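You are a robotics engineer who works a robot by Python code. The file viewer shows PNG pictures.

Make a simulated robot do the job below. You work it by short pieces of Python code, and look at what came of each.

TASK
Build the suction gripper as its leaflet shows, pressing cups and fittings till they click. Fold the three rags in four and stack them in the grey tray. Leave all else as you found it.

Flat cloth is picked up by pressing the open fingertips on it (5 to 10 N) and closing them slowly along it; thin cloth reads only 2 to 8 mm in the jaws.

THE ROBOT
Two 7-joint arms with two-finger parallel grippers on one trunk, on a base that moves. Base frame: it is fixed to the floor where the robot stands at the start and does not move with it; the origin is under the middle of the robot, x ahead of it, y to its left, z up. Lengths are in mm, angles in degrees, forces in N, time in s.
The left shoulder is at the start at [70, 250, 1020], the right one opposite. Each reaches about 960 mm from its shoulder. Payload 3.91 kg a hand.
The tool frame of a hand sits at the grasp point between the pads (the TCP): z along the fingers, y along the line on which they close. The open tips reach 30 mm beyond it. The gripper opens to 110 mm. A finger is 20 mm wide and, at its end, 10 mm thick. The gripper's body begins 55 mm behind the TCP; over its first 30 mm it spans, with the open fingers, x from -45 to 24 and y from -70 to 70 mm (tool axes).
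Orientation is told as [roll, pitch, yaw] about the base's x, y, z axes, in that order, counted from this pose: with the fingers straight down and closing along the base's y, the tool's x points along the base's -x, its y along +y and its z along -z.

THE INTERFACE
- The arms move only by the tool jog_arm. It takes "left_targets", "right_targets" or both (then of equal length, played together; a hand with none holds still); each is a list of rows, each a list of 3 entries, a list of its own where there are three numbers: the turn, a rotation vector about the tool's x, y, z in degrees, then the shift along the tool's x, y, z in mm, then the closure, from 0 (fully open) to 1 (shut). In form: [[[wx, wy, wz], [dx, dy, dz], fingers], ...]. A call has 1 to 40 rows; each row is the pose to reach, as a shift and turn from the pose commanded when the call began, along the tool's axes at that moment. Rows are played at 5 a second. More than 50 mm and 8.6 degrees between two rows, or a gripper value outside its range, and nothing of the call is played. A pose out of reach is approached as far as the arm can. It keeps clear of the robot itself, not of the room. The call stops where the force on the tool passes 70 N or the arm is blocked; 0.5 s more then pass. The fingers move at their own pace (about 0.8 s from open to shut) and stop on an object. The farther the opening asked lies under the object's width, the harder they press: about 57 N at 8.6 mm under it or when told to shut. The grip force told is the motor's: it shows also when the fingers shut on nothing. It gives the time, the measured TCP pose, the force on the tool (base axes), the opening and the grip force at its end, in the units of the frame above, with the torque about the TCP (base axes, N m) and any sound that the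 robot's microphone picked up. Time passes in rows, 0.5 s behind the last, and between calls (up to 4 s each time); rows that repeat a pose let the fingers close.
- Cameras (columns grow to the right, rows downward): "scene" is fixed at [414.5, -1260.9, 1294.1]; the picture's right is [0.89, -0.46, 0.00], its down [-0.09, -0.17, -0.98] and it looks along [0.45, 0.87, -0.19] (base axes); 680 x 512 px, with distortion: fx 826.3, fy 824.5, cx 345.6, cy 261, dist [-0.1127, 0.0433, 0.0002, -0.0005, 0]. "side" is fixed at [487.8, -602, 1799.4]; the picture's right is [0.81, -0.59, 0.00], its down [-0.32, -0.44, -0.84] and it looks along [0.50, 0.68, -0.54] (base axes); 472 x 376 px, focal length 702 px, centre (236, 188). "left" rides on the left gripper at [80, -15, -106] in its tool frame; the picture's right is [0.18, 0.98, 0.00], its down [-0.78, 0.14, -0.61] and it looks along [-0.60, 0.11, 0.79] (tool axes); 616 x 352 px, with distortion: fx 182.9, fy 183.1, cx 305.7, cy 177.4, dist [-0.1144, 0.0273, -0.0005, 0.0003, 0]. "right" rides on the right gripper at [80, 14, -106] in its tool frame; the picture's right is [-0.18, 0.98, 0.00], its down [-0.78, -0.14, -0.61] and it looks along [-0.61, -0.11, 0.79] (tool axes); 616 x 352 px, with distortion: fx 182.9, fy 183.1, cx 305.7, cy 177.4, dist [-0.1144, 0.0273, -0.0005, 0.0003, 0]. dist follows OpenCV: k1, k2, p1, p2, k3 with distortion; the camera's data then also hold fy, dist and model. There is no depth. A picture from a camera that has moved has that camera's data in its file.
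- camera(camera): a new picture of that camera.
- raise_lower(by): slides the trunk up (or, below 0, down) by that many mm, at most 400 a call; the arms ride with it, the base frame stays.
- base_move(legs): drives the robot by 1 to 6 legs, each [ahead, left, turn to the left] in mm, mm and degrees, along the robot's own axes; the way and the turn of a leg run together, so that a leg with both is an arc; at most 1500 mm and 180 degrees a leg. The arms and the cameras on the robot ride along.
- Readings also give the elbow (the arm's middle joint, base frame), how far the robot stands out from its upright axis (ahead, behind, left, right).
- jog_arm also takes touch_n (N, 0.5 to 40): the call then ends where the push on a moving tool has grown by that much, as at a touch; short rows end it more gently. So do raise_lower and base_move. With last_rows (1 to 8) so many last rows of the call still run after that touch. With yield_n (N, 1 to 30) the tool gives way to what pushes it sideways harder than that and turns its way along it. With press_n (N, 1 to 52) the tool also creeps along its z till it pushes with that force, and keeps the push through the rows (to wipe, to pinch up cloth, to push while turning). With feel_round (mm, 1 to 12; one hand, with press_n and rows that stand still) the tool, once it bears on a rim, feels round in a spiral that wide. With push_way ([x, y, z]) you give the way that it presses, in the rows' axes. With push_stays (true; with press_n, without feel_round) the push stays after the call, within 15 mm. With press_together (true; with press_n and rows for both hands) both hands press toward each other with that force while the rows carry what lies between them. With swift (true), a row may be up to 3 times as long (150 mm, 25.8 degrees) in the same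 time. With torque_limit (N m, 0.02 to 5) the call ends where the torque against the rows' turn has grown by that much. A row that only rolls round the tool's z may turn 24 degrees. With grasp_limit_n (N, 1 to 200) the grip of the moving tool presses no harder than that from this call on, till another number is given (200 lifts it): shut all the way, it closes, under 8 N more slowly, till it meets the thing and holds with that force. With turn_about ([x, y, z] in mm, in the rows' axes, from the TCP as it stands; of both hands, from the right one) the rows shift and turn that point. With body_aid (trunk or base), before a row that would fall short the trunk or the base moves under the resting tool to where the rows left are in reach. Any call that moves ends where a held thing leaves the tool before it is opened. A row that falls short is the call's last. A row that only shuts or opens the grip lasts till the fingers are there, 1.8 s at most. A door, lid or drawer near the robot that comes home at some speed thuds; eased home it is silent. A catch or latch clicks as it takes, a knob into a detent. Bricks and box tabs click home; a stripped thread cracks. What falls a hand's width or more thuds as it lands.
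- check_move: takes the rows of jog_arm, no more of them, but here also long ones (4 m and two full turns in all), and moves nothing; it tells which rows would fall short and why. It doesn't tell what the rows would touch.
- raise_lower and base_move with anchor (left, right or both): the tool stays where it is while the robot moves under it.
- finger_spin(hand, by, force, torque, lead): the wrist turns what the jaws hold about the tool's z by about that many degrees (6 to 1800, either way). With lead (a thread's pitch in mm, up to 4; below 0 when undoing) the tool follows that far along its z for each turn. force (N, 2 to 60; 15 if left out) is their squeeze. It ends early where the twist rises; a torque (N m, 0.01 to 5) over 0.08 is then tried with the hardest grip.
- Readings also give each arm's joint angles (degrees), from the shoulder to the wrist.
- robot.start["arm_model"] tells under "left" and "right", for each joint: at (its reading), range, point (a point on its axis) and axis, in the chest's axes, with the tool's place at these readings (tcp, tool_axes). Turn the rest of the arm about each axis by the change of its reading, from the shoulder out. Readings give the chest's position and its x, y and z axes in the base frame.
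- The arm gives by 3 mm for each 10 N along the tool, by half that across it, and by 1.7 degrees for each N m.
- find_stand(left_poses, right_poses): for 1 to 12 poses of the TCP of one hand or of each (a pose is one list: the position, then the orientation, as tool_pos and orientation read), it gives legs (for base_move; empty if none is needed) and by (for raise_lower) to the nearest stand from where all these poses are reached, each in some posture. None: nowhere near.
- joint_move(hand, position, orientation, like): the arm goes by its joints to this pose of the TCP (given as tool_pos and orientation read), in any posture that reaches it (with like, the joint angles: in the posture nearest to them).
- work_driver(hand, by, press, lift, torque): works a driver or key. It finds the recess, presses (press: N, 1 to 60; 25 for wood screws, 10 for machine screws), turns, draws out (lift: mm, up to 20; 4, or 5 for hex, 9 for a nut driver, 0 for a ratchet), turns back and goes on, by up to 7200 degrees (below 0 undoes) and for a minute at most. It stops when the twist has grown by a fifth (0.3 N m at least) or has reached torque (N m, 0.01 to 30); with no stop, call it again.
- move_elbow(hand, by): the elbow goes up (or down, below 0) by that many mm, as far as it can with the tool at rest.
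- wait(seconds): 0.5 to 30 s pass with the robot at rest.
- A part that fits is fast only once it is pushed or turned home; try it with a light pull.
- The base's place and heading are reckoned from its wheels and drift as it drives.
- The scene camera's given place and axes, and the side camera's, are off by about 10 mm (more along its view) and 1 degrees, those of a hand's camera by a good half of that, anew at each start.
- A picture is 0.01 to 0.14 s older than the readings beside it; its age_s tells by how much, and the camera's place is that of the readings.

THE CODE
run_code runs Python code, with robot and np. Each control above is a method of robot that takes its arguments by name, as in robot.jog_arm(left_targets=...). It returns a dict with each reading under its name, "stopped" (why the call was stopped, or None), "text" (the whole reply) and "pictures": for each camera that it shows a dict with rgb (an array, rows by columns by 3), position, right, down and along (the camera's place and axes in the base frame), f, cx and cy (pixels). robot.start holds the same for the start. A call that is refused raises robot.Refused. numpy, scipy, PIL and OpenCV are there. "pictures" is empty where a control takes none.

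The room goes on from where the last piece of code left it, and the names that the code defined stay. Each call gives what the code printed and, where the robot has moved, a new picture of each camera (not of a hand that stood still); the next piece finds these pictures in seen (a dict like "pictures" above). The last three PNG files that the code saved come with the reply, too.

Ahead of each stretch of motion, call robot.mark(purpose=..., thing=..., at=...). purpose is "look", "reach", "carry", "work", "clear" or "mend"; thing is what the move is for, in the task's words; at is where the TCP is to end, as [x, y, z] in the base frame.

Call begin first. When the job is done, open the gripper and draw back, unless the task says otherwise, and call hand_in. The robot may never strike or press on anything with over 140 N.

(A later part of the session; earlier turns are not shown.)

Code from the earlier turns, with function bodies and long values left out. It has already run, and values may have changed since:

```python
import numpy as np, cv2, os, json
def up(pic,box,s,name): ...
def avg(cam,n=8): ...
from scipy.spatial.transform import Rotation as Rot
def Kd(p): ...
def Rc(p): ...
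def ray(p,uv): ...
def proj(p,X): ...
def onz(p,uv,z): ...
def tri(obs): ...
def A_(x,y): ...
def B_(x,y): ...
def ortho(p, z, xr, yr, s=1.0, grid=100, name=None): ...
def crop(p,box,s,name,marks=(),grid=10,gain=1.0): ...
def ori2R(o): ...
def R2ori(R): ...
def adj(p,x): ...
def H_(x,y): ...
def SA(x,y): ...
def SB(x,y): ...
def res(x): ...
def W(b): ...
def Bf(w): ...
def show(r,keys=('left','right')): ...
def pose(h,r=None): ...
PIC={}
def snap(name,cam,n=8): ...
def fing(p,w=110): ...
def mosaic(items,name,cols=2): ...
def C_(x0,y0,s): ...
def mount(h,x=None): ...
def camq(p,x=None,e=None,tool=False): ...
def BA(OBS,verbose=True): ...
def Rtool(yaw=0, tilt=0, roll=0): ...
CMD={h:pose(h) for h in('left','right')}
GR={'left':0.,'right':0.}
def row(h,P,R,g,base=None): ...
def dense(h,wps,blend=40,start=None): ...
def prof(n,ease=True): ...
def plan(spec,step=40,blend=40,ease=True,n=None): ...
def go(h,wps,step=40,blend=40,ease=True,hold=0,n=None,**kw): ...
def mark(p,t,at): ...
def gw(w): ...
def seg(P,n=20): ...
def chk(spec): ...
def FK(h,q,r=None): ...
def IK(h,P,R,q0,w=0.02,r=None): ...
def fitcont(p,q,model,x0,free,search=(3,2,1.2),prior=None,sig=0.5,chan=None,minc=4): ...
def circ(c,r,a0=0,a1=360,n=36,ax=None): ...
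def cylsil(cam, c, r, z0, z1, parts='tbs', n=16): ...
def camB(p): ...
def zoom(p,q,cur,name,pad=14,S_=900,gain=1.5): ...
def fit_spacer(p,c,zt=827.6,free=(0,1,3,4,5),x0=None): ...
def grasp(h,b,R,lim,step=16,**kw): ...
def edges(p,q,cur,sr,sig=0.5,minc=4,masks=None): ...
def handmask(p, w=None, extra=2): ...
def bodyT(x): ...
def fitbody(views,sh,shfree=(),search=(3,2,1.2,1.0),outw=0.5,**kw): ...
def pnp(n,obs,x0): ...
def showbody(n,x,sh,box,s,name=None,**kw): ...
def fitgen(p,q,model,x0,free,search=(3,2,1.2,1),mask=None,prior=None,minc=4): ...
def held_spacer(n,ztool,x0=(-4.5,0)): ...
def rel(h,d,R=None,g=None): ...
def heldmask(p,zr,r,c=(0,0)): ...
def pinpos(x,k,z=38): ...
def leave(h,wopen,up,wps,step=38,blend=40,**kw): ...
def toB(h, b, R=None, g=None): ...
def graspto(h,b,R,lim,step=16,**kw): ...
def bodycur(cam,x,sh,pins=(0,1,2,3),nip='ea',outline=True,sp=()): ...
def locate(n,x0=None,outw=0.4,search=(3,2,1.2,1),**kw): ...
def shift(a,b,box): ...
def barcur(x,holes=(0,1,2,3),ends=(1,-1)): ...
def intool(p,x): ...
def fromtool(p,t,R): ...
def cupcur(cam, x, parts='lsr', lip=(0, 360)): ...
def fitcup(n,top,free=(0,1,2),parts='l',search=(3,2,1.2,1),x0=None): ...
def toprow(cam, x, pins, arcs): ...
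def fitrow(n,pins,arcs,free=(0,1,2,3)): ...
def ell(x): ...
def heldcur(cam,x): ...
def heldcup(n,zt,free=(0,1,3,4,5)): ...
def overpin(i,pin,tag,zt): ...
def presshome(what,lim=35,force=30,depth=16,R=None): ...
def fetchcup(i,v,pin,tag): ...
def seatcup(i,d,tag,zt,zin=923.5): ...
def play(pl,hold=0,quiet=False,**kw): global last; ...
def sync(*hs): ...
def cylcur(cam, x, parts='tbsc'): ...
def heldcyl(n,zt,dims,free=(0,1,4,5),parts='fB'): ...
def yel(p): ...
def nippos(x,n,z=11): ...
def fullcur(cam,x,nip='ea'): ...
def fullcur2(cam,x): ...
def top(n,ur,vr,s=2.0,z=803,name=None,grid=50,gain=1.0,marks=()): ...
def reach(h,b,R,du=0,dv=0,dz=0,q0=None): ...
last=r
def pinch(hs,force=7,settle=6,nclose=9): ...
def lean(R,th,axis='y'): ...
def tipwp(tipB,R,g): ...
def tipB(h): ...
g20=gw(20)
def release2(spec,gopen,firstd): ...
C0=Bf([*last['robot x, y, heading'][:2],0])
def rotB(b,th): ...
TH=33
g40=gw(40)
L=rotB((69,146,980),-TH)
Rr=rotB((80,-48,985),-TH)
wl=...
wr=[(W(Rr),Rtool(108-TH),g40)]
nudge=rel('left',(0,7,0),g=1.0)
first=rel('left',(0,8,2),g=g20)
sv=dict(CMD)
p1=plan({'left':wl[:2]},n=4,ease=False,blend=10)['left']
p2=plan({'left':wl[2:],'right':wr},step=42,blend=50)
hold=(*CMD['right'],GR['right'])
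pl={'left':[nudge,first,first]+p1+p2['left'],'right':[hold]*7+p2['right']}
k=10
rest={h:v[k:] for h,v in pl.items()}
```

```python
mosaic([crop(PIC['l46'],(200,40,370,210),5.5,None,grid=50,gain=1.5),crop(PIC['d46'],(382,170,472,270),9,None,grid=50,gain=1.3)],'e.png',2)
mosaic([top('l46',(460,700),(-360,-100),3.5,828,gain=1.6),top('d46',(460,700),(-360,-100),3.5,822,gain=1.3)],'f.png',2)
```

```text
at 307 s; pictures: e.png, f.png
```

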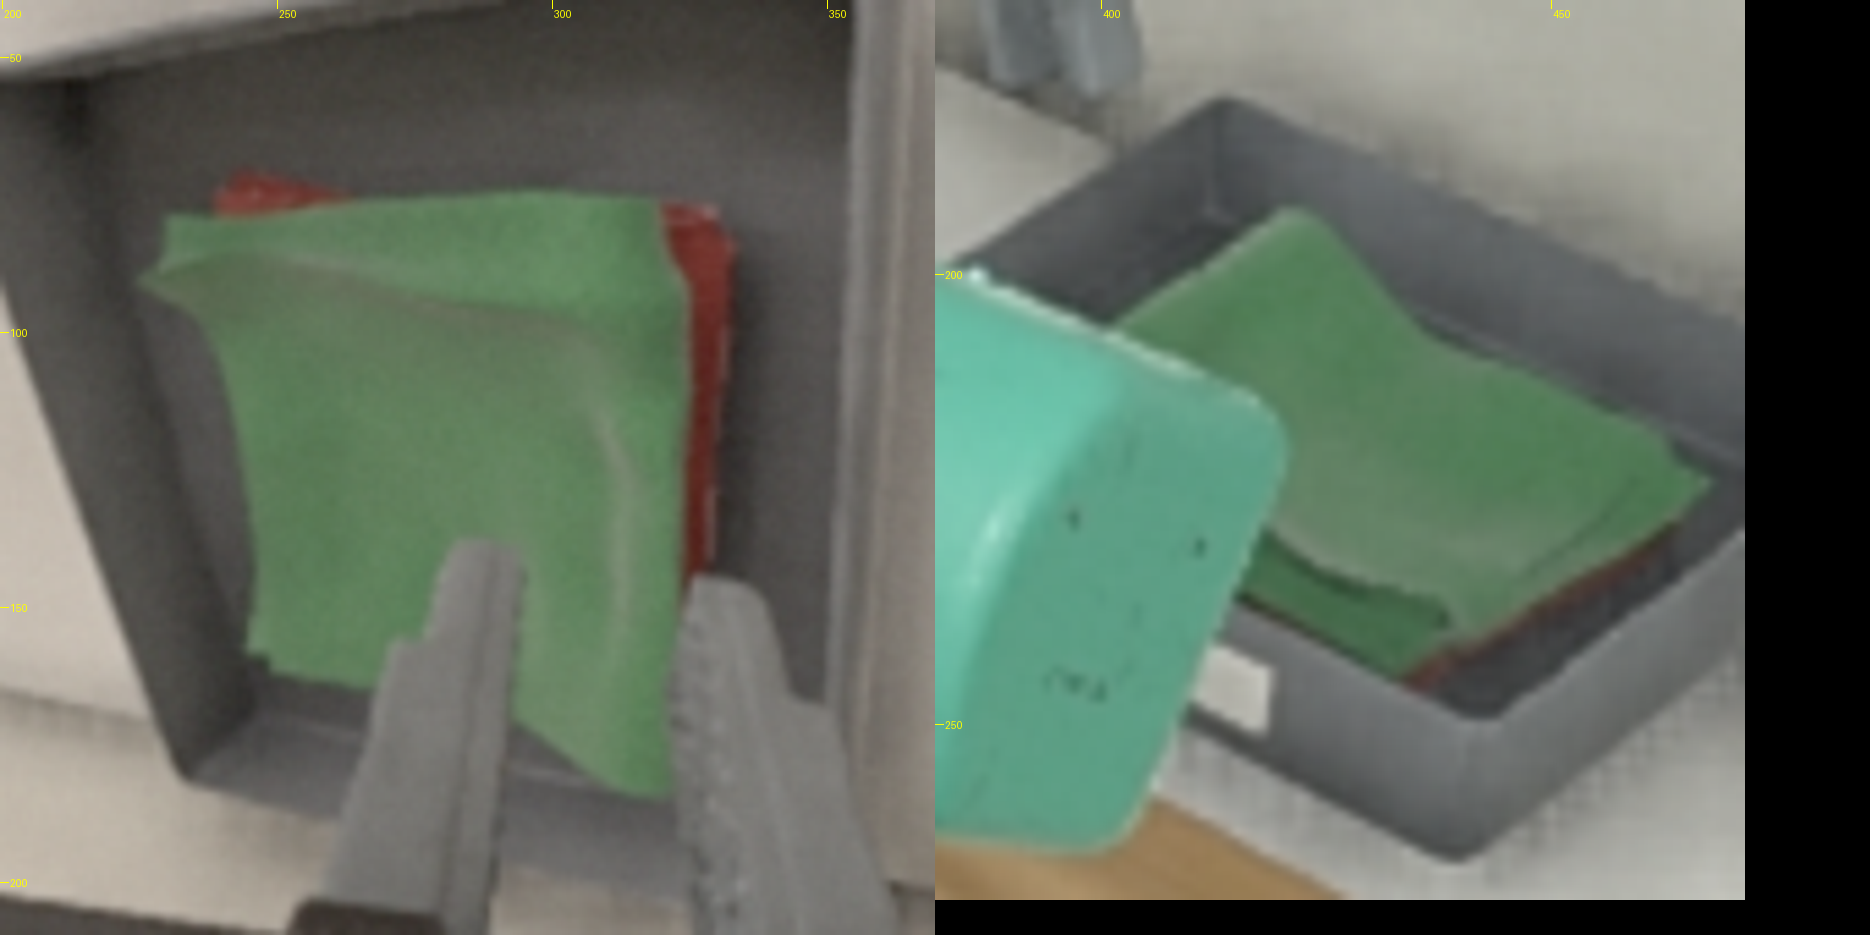

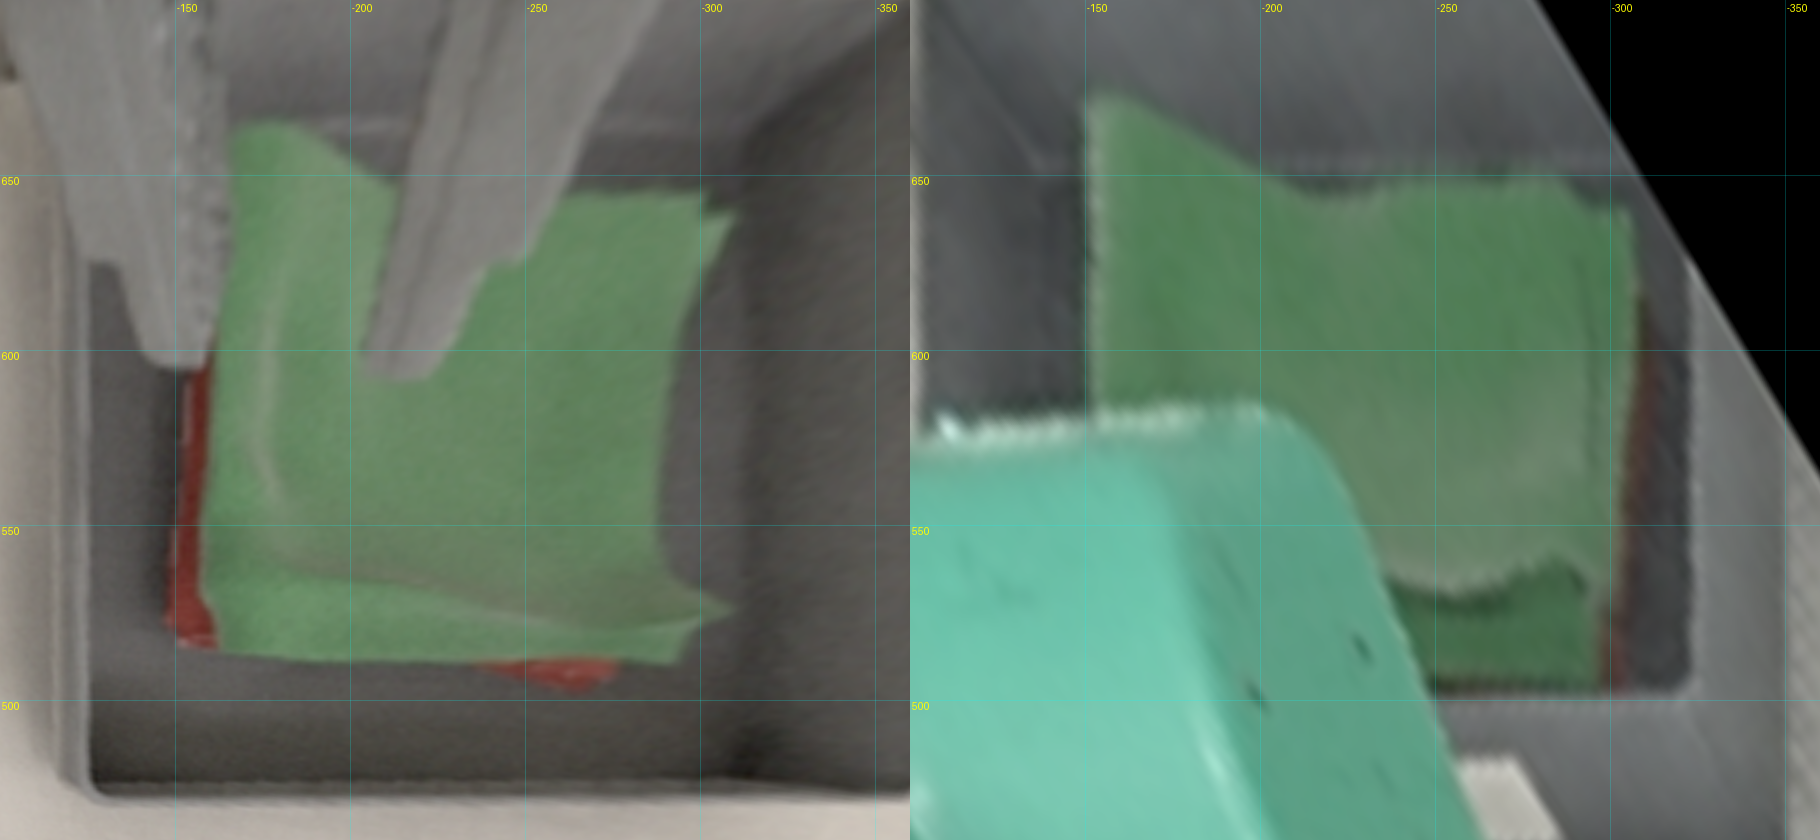

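```python
mark('reach','purple rag',W([69,146,980]))
r=play(rest)
ok=r['stopped'] is None and np.linalg.norm(Bf(r['left_tool_pos'])-L)<12 and np.linalg.norm(Bf(r['right_tool_pos'])-Rr)<12
for h in('left','right'): print(h,'elbow after turn',np.round(rotB(Bf(r[h+'_elbow']),TH)))
snap('d47','side',4);snap('s47','scene',4);snap('l47','left',4);snap('r47','right',4)
ok=ok and rotB(Bf(r['left_elbow']),TH)[1]<215
print(ok)
if ok:
    last=r=robot.base_move(legs=[[0,0,TH]]); print([l for l in r['text'].split('\n') if not l.startswith(('left_','right_'))]); show(r); sync('left','right')
    snap('l48','left');snap('r48','right');snap('d48','side');snap('s48','scene')
    mosaic([top('l48',(-20,260),(-150,250),2.4,805,gain=1.5),top('r48',(-20,260),(-150,250),2.4,800,gain=1.5)],'a.png',2)
```

```text
t 311.3 stopped None
left B [ 367.88 -101.51  977.8 ] ori [0.4, -0.2, -135.8] F [-0.2, -0.3, 0.1] T [0.04, -0.03, -0.01] w 40.0 g 0.0 elbowB [  75.02  106.34 1066.8 ] q [101.8, 60.2, -83.3, 98.0, 98.5, -105.5, -103.9]
right B [ 271.12 -271.42  979.4 ] ori [0.0, 0.3, 82.4] F [-0.2, 0.2, -0.1] T [-0.02, -0.04, 0.0] w 40.6 g 0.1 elbowB [ 220.54 -640.69 1187.  ] q [115.5, -10.1, -95.5, 77.4, 116.6, -86.4, 10.4]
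left elbow after turn [-290.  162. 1067.]
right elbow after turn [ 239. -386. 1187.]
True
['time: 313.4', 'trunk travel left (down, up): [-456.0, 484.0]', 'robot x, y, heading: [925.8, -101.9, 40.6]', 'stands out: [660.0, 290.0, 660.0, 320.0]', 'chest position: [932.1, -95.8, 1020.3]', 'chest axes: [[0.7592, 0.6508, -0.0041], [-0.6509, 0.7592, -0.0018], [0.0019, 0.004, 1.0]]']
t 313.4 stopped None
left B [ 67.9  148.16 977.9 ] ori [0.4, -0.2, -102.7] F [-0.3, 0.1, -0.3] T [-0.03, -0.03, 0.01] w 40.0 g 0.1 elbowB [-290.88  162.84 1067.  ] q [101.8, 60.1, -83.3, 98.0, 98.5, -105.5, -103.9]
right B [ 79.85 -46.88 979.5 ] ori [0.0, 0.3, 115.5] F [-0.5, 0.1, -0.3] T [-0.01, -0.07, 0.0] w 40.6 g 0.0 elbowB [ 238.75 -384.05 1187.  ] q [115.5, -10.0, -95.5, 77.4, 116.6, -86.4, 10.4]
at 313 s; pictures: scene, right, left, side, a.png
```

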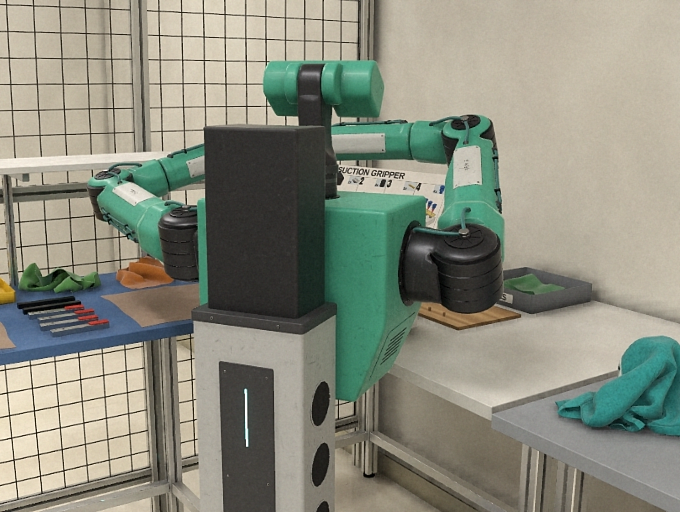

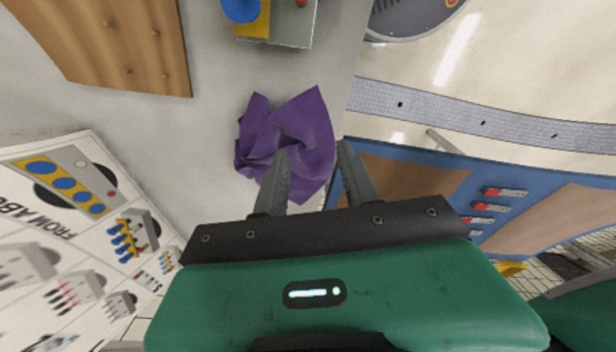

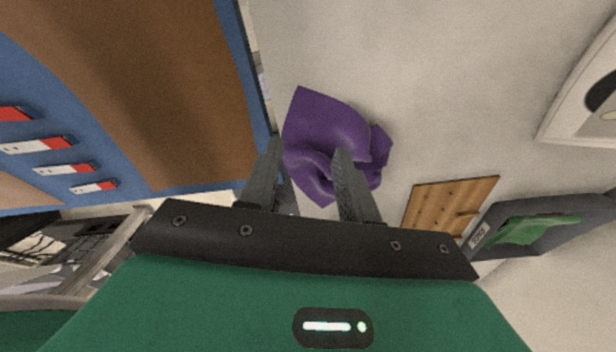

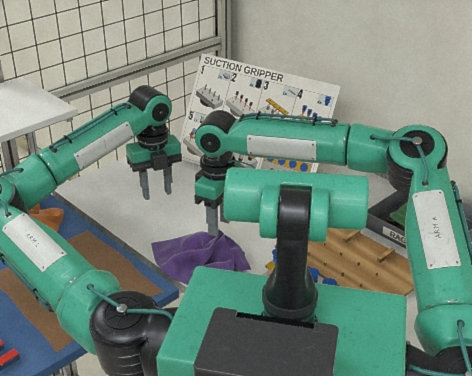

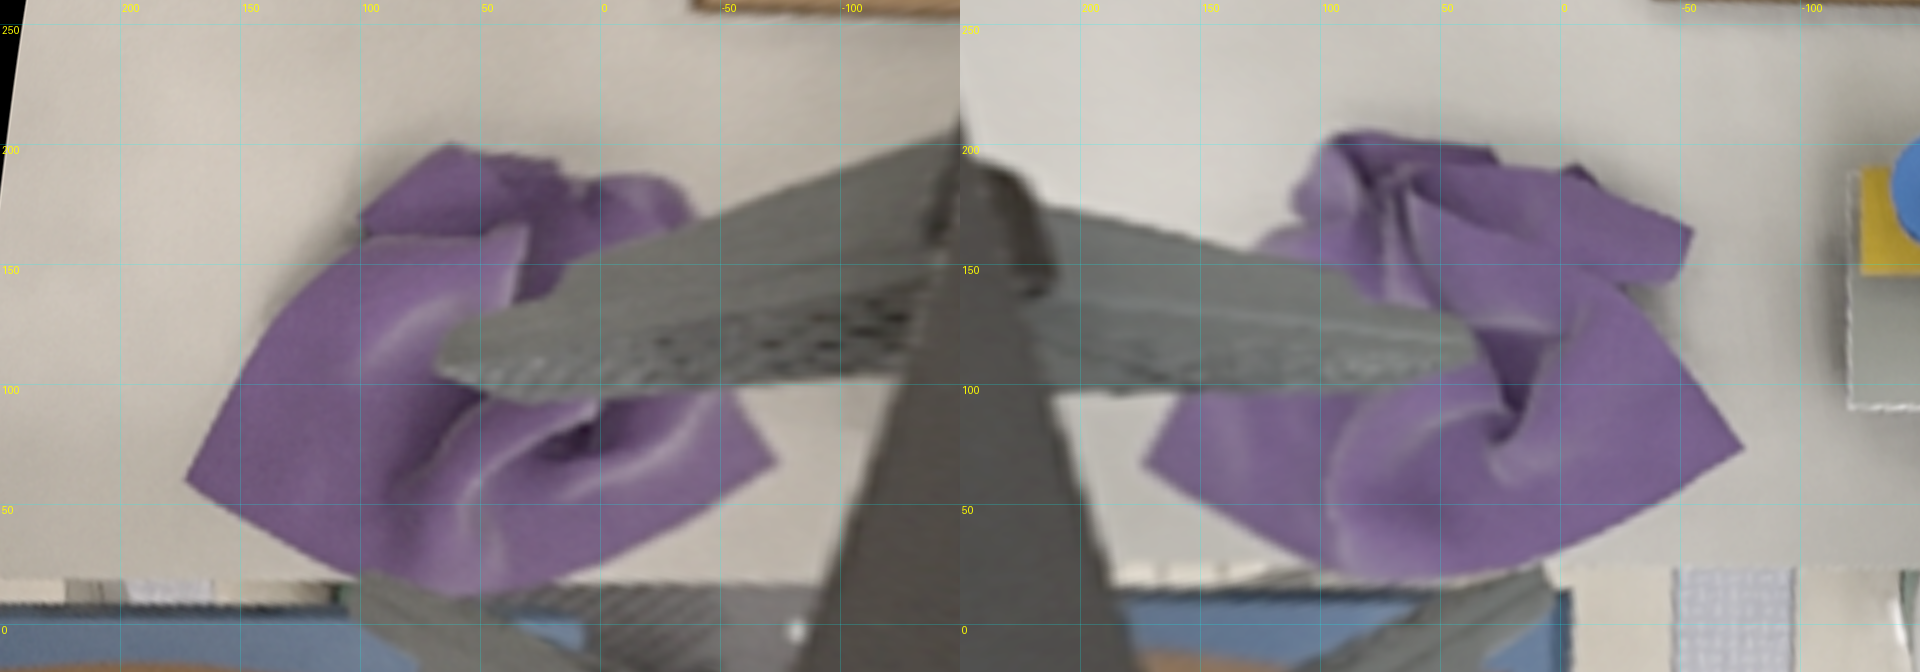

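```python
spec={'left':[toB('left',[75,142,841],Rtool(-116),gw(42))],'right':[toB('right',[88,-45,836.5],Rtool(114),gw(42))]}
c=chk(spec)
if 'every row' in c['text']:
    mark('reach','purple rag',W([75,142,834]))
    r=play(plan(spec,step=30))
    snap('l49','left',4);snap('r49','right',4)
    mosaic([crop(PIC['l49'],(180,40,440,230),3.6,None,grid=50,gain=1.5),crop(PIC['r49'],(180,40,440,230),3.6,None,grid=50,gain=1.5)],'b.png',2)
```

```text
every row is in reach
t 315.5 stopped None
left B [ 75.13 142.31 841.  ] ori [-0.2, 0.0, -108.9] F [0.3, -0.2, 0.2] T [0.02, 0.05, 0.01] w 43.1 g 0.0 elbowB [-295.51  165.34 1020.  ] q [89.7, 61.4, -87.6, 102.1, 90.1, -92.3, -108.8]
right B [ 87.73 -45.15 836.4 ] ori [0.2, 0.1, 121.4] F [-0.4, -0.3, 0.0] T [0.05, -0.05, 0.01] w 40.6 g 0.2 elbowB [ 256.25 -366.   1115.  ] q [104.8, -10.8, -104.6, 81.2, 107.5, -75.6, 7.1]
at 315 s; pictures: scene, right, left, side, b.png
```

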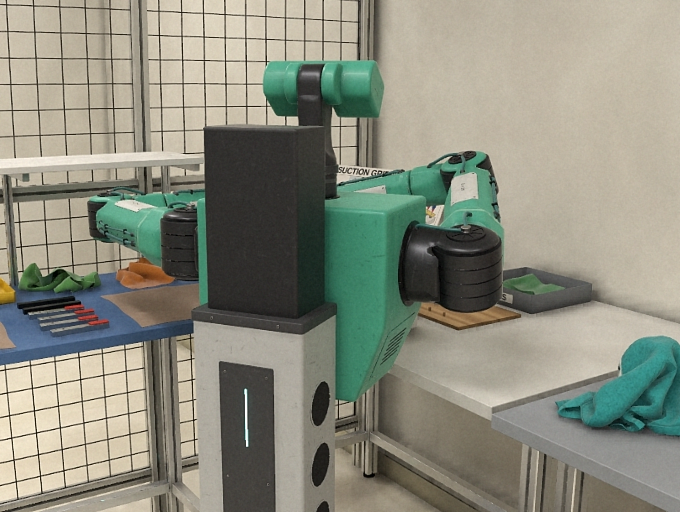

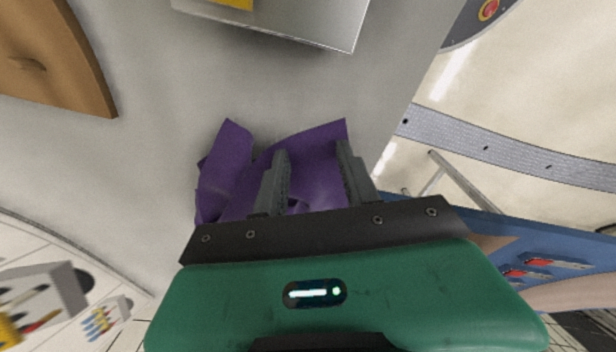

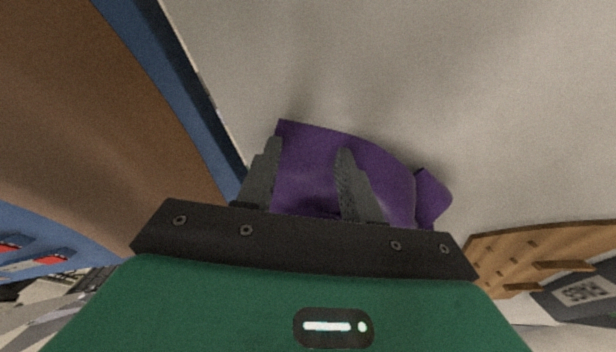

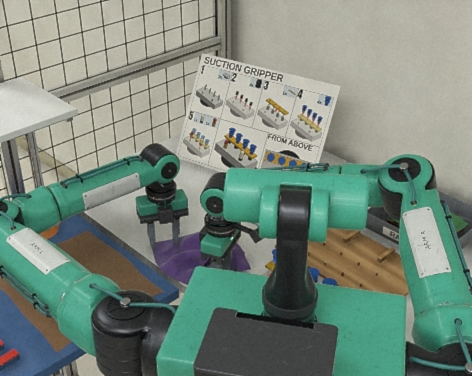

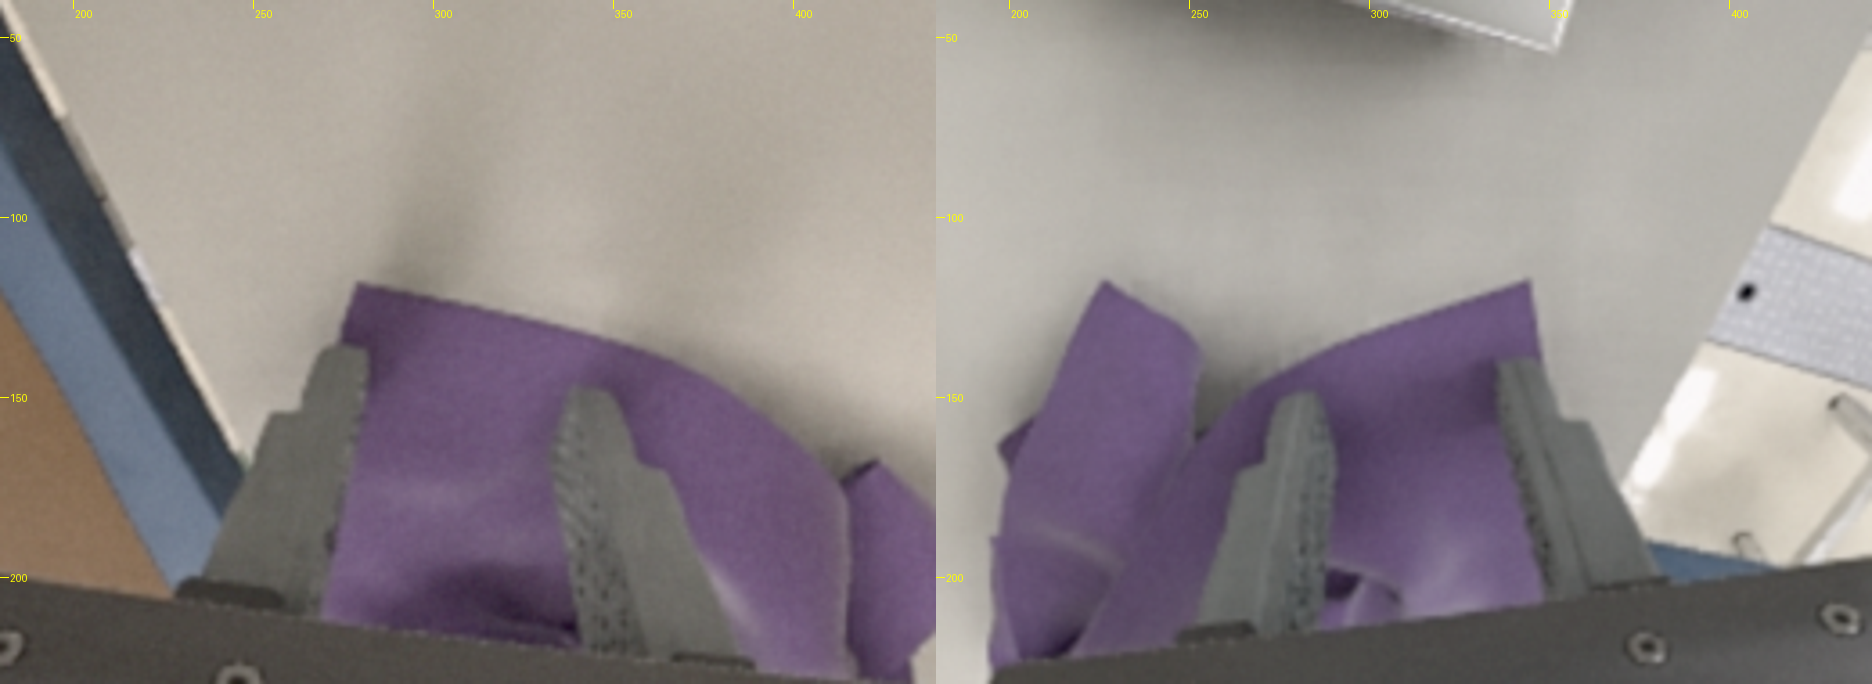

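```python
r=pinch(['left','right'],force=7,settle=6,nclose=7)
snap('l50','left',4);snap('r50','right',4)
mosaic([crop(PIC['l50'],(220,80,400,220),5,None,grid=50,gain=1.5),crop(PIC['r50'],(220,80,400,220),5,None,grid=50,gain=1.5)],'c.png',2)
```

```text
t 323.8 stopped None
left B [ 75.26 141.78 837.1 ] ori [0.3, 0.2, -108.9] F [-0.1, -0.4, 6.6] T [0.05, 0.03, 0.0] w 8.7 g 20.3 elbowB [-296.57  165.68 1018.  ] q [89.0, 61.6, -87.3, 102.2, 89.7, -91.5, -109.0]
right B [ 87.25 -44.99 829.2 ] ori [0.2, -0.2, 121.2] F [-1.3, 0.2, 7.3] T [-0.03, -0.09, 0.0] w 2.5 g 26.0 elbowB [ 257.17 -365.11 1109.  ] q [103.9, -10.9, -104.8, 81.1, 106.7, -75.1, 7.4]
at 324 s; pictures: scene, right, left, side, c.png
```

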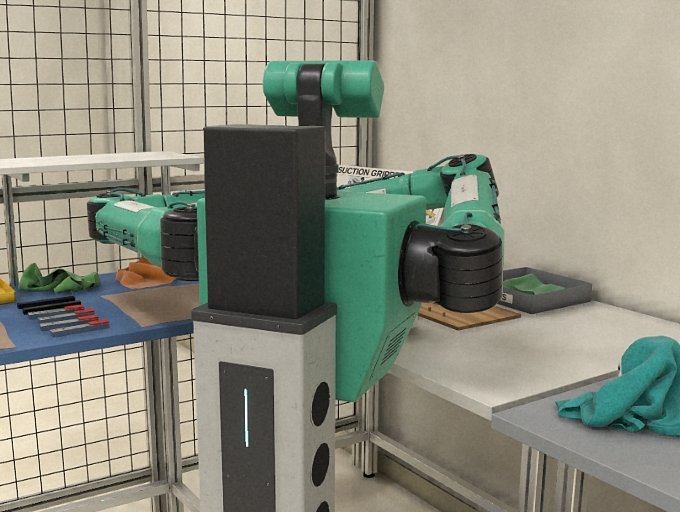

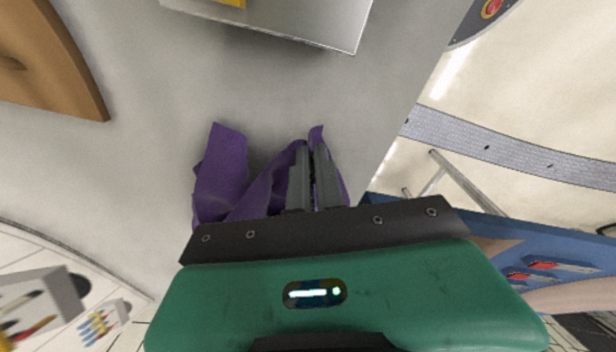

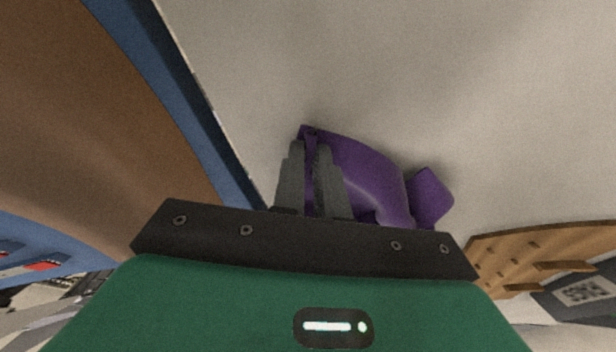

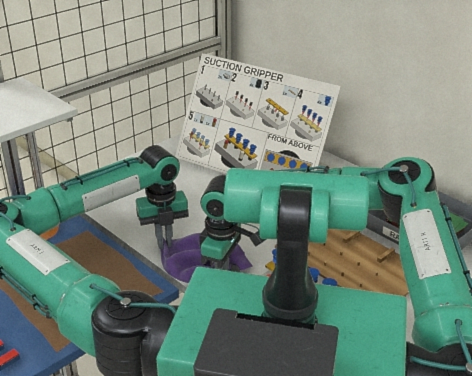

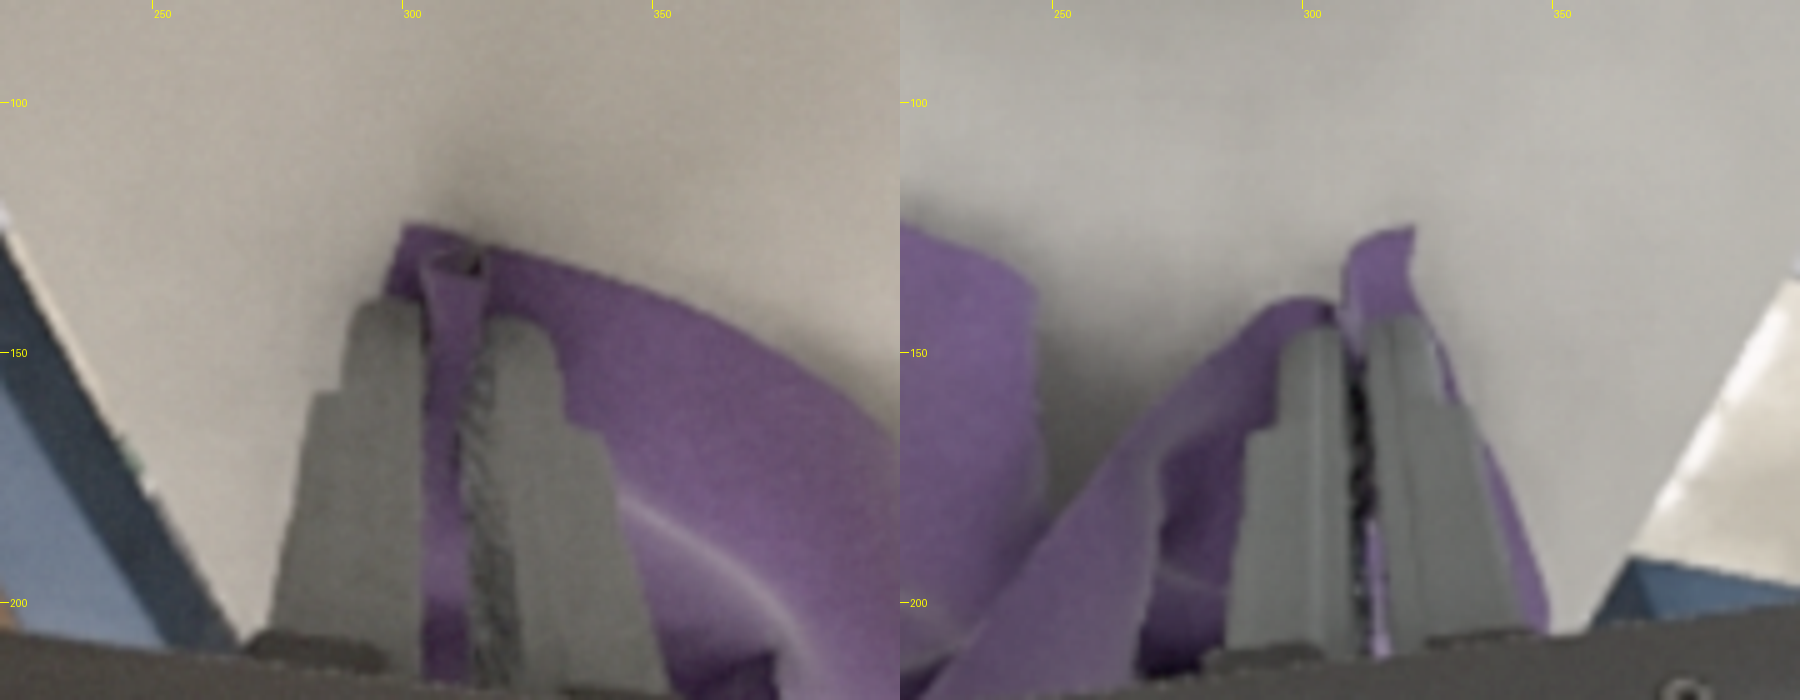

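```python
r=play({'left':[rel('left',(0,0,0),g=0.97),rel('left',(0,0,0),g=1.0),rel('left',(0,0,0),g=1.0)]})
if r['stopped'] or r['left_grip_force']<20:
    sync('left'); r=play({'left':[rel('left',(0,0,0),g=1.0)]*2})
show(r)
snap('l51','left',4);snap('r51','right',4)
mosaic([crop(PIC['l51'],(220,80,400,220),5,None,grid=50,gain=1.5),crop(PIC['r51'],(220,80,400,220),5,None,grid=50,gain=1.5)],'d.png',2)
```

```text
t 325.6 stopped None
left B [ 75.07 141.81 837.6 ] ori [0.2, 0.0, -108.9] F [0.2, 0.0, 0.4] T [0.01, 0.06, 0.0] w 2.2 g 57.4 elbowB [-296.57  165.68 1018.  ] q [89.0, 61.5, -87.2, 102.1, 89.8, -91.7, -108.9]
t 325.6 stopped None
left B [ 75.07 141.81 837.6 ] ori [0.2, 0.0, -108.9] F [0.2, 0.0, 0.4] T [0.01, 0.06, 0.0] w 2.2 g 57.4 elbowB [-296.57  165.68 1018.  ] q [89.0, 61.5, -87.2, 102.1, 89.8, -91.7, -108.9]
right B [ 87.26 -44.89 829.2 ] ori [0.2, -0.2, 121.2] F [-1.1, -0.6, 7.4] T [0.0, -0.05, 0.0] w 2.5 g 25.3 elbowB [ 258.16 -365.24 1108.9 ] q [103.9, -10.8, -104.8, 81.2, 106.7, -75.1, 7.4]
at 326 s; pictures: scene, left, side, d.png
```

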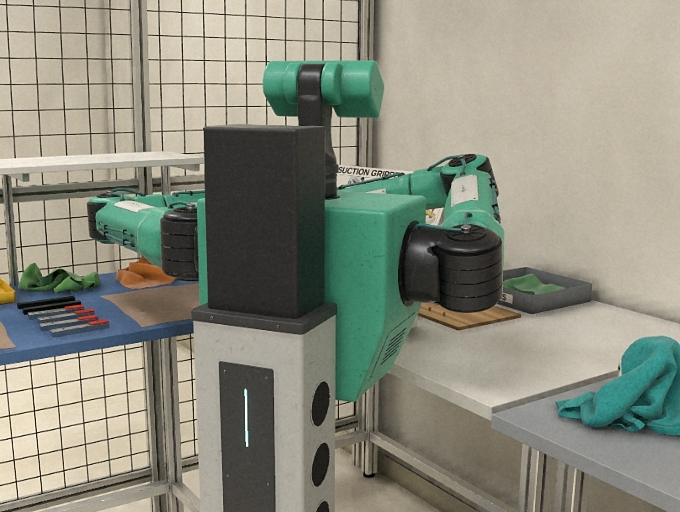

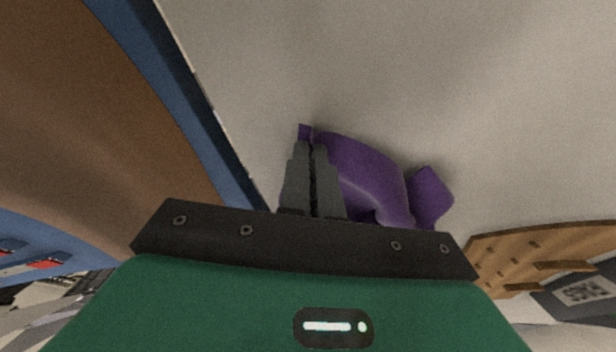

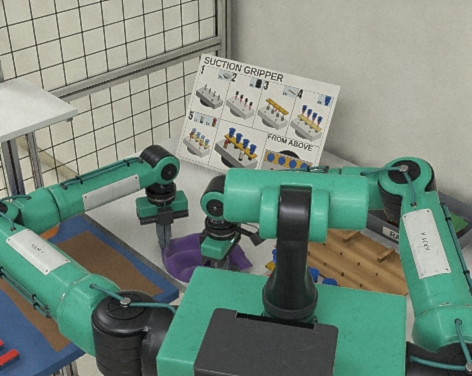

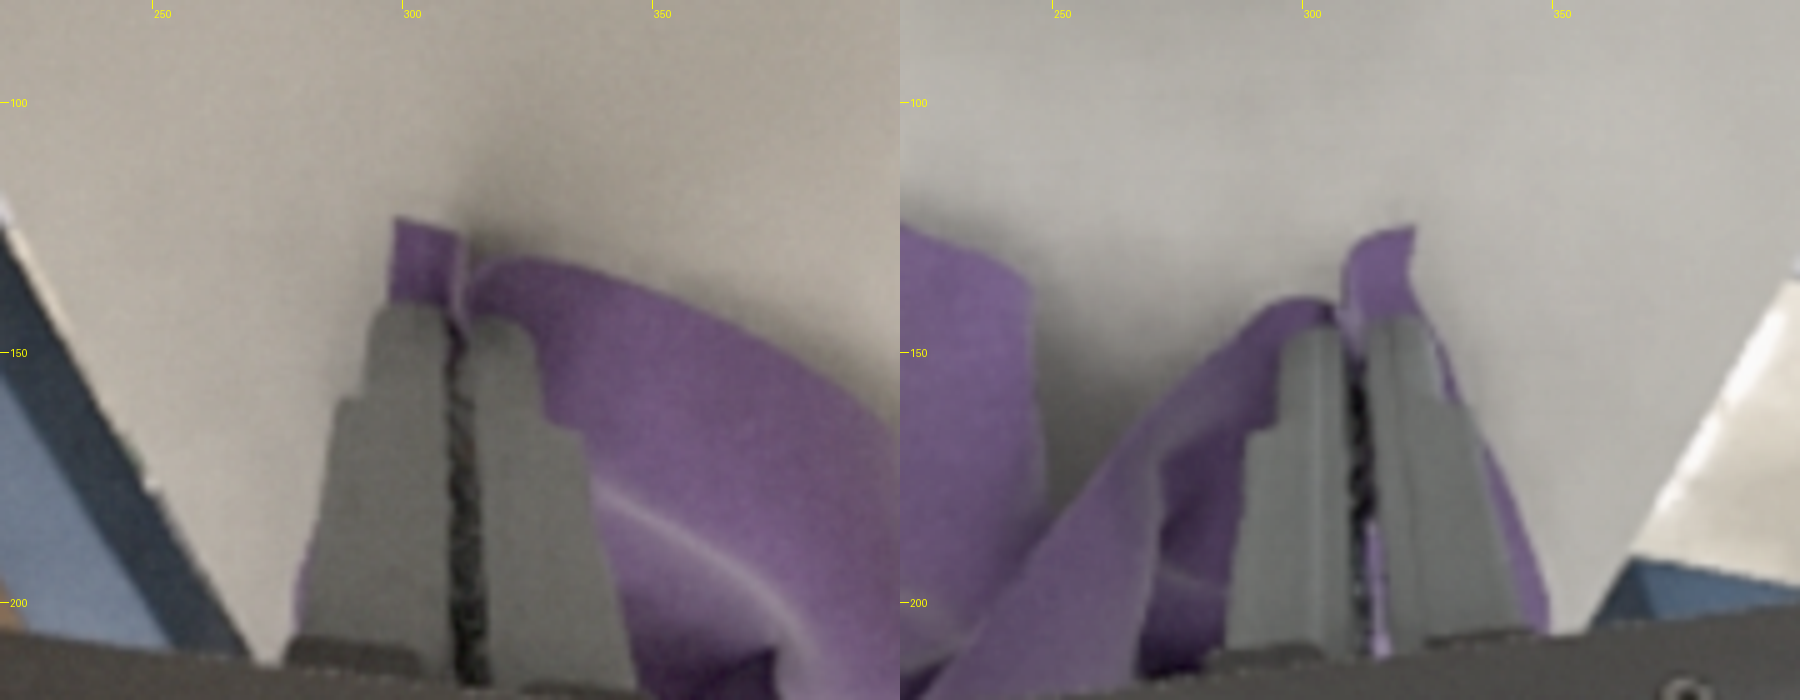

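```python
spec={'left':[rel('left',(6,6,70)),(W([135,175,1010]),lean(Rtool(-96),-3),1.0),(W([195,186,1170]),lean(Rtool(-90),-10),1.0)],
      'right':[rel('right',(2,0,70)),(W([141,-45,1002]),lean(Rtool(96),-3),1.0),(W([201,-45,1162]),lean(Rtool(90),-10),1.0)]}
pl=plan(spec,step=30,blend=40); print(len(pl['left']),[round(np.linalg.norm(a[0]-b[0])) for a,b in zip(pl['left'],pl['right'])])
c=chk(pl)
if 'every row' in c['text']:
    mark('carry','purple rag',spec['left'][-1][0])
    r=play(pl)
    snap('l52','left',4);snap('r52','right',4);snap('d52','side',4);snap('s52','scene',4)
    mosaic([crop(PIC['d52'],(110,20,330,300),3.4,None,grid=50,gain=1.3),crop(PIC['l52'],(240,20,390,200),4,None,grid=50,gain=1.5),crop(PIC['r52'],(240,20,390,200),4,None,grid=50,gain=1.5)],'a.png',3)
```

```text
14 [188, 191, 194, 199, 206, 212, 218, 221, 223, 225, 227, 229, 231, 231]
every row is in reach
t 329.5 stopped None
left B [ 193.97  186.26 1166.5 ] ori [9.9, 0.0, -82.8] F [0.0, -1.2, -0.2] T [-0.05, 0.02, -0.06] w 2.2 g 57.4 elbowB [-154.7   114.29 1169.2 ] q [115.9, 36.5, -82.5, 58.2, 98.0, -110.3, -97.9]
right B [ 201.57  -45.62 1159.4 ] ori [-9.7, 0.1, 97.3] F [-0.1, 1.5, -0.2] T [0.04, 0.02, 0.02] w 2.5 g 25.1 elbowB [ 203.52 -407.62 1257.  ] q [127.5, -10.0, -95.4, 52.9, 116.8, -103.8, 6.2]
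at 330 s; pictures: scene, right, left, side
```

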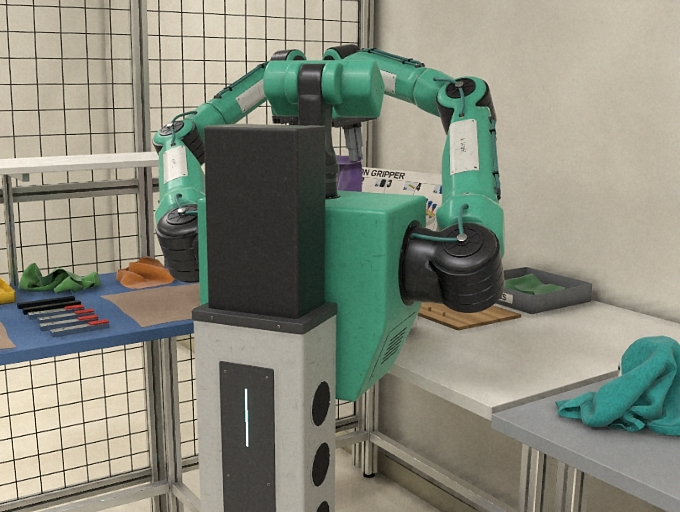

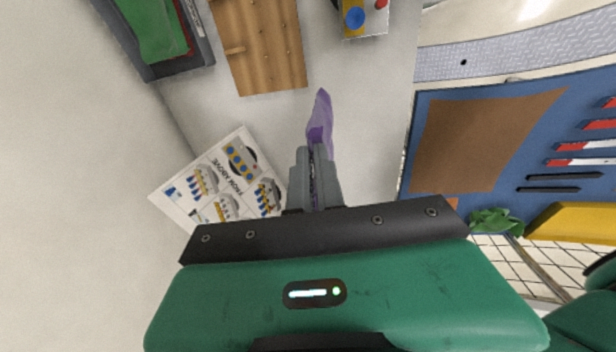

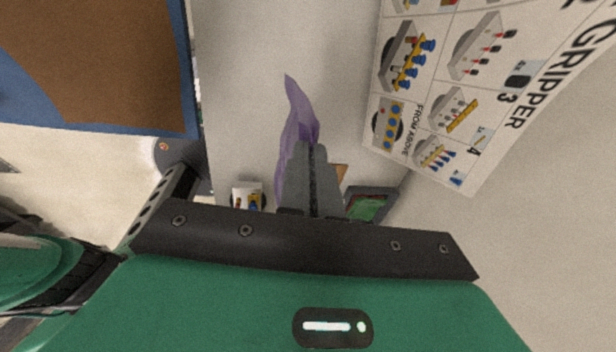

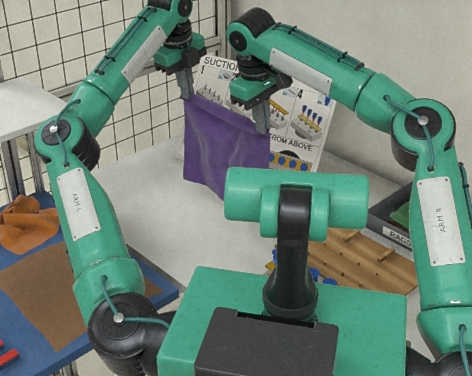

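```python
crop(PIC['d52'],(160,70,300,230),6,'b.png',grid=50,gain=1.4)
mark('carry','purple rag',W([345,-410,1090]))
last=r=robot.base_move(legs=[[0,0,-TH]]); print([l for l in r['text'].split('\n') if not l.startswith(('left_','right_'))]); show(r)
sync('left','right')
print({h:tipB(h) for h in CMD}, np.linalg.norm(tipB('left')-tipB('right')))
snap('l53','left',4);snap('r53','right',4);snap('s53','scene',4)
crop(PIC['s53'],(420,100,640,340),4,'c.png',grid=50,gain=1.3)
```

```text
['time: 331.8', 'trunk travel left (down, up): [-456.0, 484.0]', 'robot x, y, heading: [931.8, -97.5, 8.9]', 'stands out: [760.0, 290.0, 540.0, 320.0]', 'chest position: [934.0, -96.8, 1020.6]', 'chest axes: [[0.9876, 0.1571, -0.0042], [-0.1571, 0.9876, -0.0023], [0.0037, 0.003, 1.0]]']
t 331.8 stopped None
left B [ 484.76 -118.59 1166.2 ] ori [10.0, -0.1, -114.2] F [-0.3, -0.8, 0.1] T [-0.06, 0.08, 0.05] w 2.2 g 57.3 elbowB [ 150.56    2.15 1168.9 ] q [115.8, 36.6, -82.4, 58.2, 98.0, -110.2, -97.8]
right B [ 369.58 -320.25 1159.4 ] ori [-9.8, 0.1, 65.8] F [0.1, 1.1, -0.5] T [0.06, -0.09, 0.02] w 2.5 g 25.6 elbowB [ 182.57 -630.86 1256.9 ] q [127.5, -10.1, -95.4, 52.8, 116.8, -103.8, 6.2]
{'left': array([ 489.18, -121.35, 1136.66]), 'right': array([ 373.91, -322.95, 1129.84])} 232.32814678908383
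at 332 s; pictures: scene, right, left, side, b.png, c.png
```

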